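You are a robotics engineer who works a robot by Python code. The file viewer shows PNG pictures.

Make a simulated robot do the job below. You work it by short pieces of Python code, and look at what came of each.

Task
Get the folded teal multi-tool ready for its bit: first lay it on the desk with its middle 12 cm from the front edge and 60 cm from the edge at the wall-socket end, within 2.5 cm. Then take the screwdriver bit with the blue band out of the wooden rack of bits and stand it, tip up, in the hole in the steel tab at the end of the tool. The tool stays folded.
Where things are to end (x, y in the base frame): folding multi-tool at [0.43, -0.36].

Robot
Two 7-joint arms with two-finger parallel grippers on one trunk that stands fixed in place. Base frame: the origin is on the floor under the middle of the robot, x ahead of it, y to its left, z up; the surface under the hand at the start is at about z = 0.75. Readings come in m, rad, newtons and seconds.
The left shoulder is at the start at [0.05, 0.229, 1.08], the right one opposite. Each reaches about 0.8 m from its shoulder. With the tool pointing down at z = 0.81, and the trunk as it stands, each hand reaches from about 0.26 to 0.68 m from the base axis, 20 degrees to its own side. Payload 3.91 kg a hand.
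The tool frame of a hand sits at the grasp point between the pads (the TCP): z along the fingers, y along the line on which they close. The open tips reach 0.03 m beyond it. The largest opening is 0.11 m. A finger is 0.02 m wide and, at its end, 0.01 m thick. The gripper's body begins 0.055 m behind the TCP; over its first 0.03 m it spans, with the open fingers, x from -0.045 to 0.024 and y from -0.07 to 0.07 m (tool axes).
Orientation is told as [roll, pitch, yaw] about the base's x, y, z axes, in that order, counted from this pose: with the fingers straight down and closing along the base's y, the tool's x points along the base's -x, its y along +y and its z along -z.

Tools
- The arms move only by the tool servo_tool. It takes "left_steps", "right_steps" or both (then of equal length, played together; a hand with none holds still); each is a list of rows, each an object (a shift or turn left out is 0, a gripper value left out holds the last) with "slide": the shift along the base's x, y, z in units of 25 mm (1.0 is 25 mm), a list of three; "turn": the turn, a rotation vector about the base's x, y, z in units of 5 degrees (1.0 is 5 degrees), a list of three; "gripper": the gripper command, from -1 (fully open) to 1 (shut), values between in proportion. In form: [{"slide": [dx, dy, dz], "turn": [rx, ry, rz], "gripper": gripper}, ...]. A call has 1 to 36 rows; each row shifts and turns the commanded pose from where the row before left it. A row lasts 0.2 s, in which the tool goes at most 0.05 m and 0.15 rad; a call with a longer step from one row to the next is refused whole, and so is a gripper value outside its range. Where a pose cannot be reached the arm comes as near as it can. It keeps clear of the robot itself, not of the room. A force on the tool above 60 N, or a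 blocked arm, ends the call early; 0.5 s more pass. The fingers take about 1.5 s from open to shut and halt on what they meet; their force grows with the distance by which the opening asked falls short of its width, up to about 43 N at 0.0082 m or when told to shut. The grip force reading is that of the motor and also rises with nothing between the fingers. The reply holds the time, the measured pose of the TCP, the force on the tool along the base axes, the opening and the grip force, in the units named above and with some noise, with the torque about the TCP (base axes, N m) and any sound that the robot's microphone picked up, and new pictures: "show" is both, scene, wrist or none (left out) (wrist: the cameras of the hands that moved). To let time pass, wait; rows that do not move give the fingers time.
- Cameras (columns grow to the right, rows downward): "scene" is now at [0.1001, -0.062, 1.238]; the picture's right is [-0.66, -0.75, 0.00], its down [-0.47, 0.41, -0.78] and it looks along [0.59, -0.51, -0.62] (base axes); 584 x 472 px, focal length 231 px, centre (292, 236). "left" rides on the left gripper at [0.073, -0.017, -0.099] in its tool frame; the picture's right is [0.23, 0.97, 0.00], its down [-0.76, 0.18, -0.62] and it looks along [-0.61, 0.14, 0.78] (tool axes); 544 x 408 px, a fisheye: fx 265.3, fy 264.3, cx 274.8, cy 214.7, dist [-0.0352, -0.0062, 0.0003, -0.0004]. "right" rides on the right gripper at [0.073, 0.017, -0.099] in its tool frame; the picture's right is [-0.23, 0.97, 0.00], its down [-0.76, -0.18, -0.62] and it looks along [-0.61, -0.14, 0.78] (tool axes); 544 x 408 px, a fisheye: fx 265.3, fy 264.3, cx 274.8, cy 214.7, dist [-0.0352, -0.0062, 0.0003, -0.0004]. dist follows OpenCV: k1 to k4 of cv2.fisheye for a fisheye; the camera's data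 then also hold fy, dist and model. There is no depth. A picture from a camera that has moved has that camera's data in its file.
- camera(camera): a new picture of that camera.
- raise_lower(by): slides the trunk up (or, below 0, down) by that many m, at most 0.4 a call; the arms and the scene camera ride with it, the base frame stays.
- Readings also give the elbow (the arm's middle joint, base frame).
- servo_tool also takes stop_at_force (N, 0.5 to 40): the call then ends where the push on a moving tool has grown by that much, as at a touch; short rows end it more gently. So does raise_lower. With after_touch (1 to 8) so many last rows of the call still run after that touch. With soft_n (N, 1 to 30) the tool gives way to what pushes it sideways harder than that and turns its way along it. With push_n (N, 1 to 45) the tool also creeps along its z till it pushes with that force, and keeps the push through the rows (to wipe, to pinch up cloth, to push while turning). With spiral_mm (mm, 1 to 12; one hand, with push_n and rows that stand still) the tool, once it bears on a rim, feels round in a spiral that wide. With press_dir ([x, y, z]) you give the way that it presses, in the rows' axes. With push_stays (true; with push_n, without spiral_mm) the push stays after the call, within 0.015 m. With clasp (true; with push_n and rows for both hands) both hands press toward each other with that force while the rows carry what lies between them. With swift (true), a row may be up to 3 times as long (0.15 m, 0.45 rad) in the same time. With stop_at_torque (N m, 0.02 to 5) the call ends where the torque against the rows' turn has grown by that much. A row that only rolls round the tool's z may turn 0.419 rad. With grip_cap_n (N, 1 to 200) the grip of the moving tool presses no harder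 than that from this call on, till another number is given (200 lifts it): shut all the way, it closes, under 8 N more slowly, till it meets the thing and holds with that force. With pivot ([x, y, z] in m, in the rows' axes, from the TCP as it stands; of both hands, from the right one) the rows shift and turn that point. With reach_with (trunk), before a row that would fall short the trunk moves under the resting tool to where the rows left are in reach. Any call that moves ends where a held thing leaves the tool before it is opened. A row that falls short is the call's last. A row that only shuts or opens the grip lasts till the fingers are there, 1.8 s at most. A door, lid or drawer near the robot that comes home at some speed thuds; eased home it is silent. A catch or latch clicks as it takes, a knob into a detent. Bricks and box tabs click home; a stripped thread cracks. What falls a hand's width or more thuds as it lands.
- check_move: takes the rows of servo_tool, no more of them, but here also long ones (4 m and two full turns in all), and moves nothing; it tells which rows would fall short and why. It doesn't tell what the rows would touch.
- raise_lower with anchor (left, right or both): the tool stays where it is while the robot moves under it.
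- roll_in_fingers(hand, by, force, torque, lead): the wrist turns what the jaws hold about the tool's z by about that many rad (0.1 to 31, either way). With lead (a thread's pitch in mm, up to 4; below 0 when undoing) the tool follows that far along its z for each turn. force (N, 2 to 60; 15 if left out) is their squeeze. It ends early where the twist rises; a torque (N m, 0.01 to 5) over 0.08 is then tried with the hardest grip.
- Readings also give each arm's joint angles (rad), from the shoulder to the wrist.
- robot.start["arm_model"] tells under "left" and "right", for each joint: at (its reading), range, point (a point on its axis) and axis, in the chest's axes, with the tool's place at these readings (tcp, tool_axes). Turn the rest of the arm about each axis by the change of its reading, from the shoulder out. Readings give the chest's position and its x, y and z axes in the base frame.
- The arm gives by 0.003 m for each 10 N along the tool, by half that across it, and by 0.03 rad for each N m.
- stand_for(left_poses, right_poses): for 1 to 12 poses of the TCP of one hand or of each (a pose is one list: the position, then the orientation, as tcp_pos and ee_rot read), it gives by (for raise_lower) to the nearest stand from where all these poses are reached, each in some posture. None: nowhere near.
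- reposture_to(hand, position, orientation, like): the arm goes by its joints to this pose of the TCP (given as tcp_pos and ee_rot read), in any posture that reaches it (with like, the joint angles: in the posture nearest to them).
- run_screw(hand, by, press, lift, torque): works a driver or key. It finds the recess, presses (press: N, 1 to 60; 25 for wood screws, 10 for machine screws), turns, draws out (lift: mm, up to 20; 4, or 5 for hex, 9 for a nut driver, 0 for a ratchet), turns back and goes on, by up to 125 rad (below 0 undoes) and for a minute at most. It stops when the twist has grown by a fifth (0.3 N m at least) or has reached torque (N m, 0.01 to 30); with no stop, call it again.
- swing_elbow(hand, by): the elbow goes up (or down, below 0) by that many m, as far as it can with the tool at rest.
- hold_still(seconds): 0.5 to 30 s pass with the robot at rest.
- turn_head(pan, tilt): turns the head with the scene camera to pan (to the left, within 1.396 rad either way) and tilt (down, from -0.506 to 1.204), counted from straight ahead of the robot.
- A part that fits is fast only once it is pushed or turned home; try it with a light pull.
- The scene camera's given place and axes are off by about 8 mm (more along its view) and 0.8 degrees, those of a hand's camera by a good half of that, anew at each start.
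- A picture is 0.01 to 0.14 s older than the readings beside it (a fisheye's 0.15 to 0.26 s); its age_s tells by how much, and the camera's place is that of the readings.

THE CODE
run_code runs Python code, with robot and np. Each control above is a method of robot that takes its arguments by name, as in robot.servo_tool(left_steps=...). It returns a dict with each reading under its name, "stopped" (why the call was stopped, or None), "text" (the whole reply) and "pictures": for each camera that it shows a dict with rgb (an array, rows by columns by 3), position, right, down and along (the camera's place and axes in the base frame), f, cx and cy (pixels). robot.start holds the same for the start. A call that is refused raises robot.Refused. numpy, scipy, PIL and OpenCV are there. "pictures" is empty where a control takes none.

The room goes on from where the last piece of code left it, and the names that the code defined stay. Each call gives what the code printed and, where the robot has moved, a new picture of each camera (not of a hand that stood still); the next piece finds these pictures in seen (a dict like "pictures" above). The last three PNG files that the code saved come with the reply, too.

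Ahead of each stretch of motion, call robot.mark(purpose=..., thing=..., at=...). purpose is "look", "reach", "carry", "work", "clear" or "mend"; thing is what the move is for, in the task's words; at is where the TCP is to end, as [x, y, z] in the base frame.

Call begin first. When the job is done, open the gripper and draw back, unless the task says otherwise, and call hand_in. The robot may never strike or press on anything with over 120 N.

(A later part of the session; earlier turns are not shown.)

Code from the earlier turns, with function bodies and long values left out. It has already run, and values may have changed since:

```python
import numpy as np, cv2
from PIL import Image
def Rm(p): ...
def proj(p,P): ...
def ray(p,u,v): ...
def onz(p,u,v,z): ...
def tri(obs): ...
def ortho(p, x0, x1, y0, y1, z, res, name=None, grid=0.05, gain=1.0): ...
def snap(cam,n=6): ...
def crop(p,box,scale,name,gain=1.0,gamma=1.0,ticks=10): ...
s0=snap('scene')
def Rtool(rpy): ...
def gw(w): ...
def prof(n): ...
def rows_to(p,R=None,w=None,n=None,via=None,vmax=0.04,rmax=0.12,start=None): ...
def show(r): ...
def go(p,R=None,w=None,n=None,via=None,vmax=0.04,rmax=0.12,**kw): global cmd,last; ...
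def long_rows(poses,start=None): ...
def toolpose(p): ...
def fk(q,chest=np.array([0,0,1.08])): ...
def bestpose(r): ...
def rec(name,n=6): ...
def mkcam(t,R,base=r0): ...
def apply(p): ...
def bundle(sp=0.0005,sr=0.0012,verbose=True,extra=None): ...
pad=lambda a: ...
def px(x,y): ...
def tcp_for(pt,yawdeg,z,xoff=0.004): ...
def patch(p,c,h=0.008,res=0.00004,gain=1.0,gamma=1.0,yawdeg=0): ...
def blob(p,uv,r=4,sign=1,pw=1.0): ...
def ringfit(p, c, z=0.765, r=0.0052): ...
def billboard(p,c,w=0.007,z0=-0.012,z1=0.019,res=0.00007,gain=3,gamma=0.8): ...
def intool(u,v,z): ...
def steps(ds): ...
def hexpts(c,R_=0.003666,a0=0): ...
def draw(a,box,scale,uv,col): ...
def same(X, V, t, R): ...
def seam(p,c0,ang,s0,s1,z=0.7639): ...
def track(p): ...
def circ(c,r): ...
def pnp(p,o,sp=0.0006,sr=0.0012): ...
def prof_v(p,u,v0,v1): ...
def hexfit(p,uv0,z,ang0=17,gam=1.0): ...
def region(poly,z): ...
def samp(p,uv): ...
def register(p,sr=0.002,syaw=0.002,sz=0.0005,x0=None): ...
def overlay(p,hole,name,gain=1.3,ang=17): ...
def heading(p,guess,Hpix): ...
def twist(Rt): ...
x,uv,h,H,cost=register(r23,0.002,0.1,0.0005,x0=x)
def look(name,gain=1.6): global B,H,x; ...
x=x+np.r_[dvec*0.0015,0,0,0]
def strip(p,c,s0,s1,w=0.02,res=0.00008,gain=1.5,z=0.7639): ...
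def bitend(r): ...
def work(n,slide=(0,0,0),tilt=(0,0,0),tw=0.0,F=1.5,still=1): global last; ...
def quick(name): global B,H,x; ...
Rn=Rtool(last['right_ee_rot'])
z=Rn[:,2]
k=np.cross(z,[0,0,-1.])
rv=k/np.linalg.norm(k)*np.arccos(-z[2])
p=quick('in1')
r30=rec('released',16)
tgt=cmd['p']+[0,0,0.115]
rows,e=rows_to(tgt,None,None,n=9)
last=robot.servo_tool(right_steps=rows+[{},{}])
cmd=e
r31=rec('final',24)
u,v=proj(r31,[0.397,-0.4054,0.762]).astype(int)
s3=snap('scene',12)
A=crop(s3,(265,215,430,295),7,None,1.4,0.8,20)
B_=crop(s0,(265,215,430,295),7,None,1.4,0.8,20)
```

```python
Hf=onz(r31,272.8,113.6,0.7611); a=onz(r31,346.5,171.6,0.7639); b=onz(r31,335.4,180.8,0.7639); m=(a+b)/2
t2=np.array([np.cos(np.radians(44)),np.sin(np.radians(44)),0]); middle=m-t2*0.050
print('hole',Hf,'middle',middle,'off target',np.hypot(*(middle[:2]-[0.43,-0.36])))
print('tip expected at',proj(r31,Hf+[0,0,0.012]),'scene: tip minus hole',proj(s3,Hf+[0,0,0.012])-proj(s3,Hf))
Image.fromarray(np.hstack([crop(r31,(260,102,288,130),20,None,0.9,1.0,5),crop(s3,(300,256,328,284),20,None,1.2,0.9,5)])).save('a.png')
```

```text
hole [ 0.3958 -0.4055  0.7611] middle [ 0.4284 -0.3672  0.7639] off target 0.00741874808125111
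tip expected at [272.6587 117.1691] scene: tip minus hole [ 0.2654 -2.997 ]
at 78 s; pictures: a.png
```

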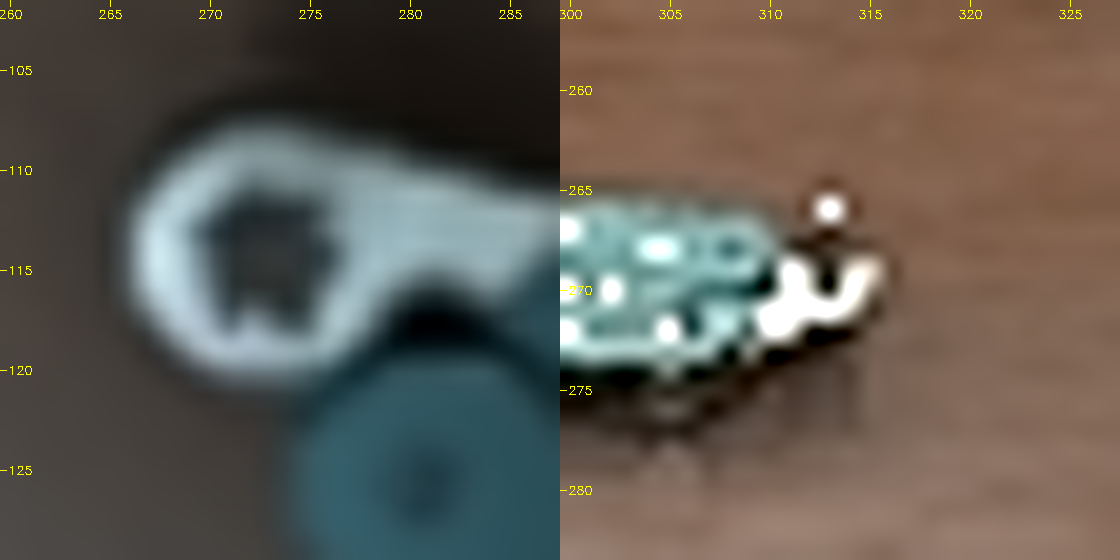

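Request:
hand_in()

```text
Handed in.
```

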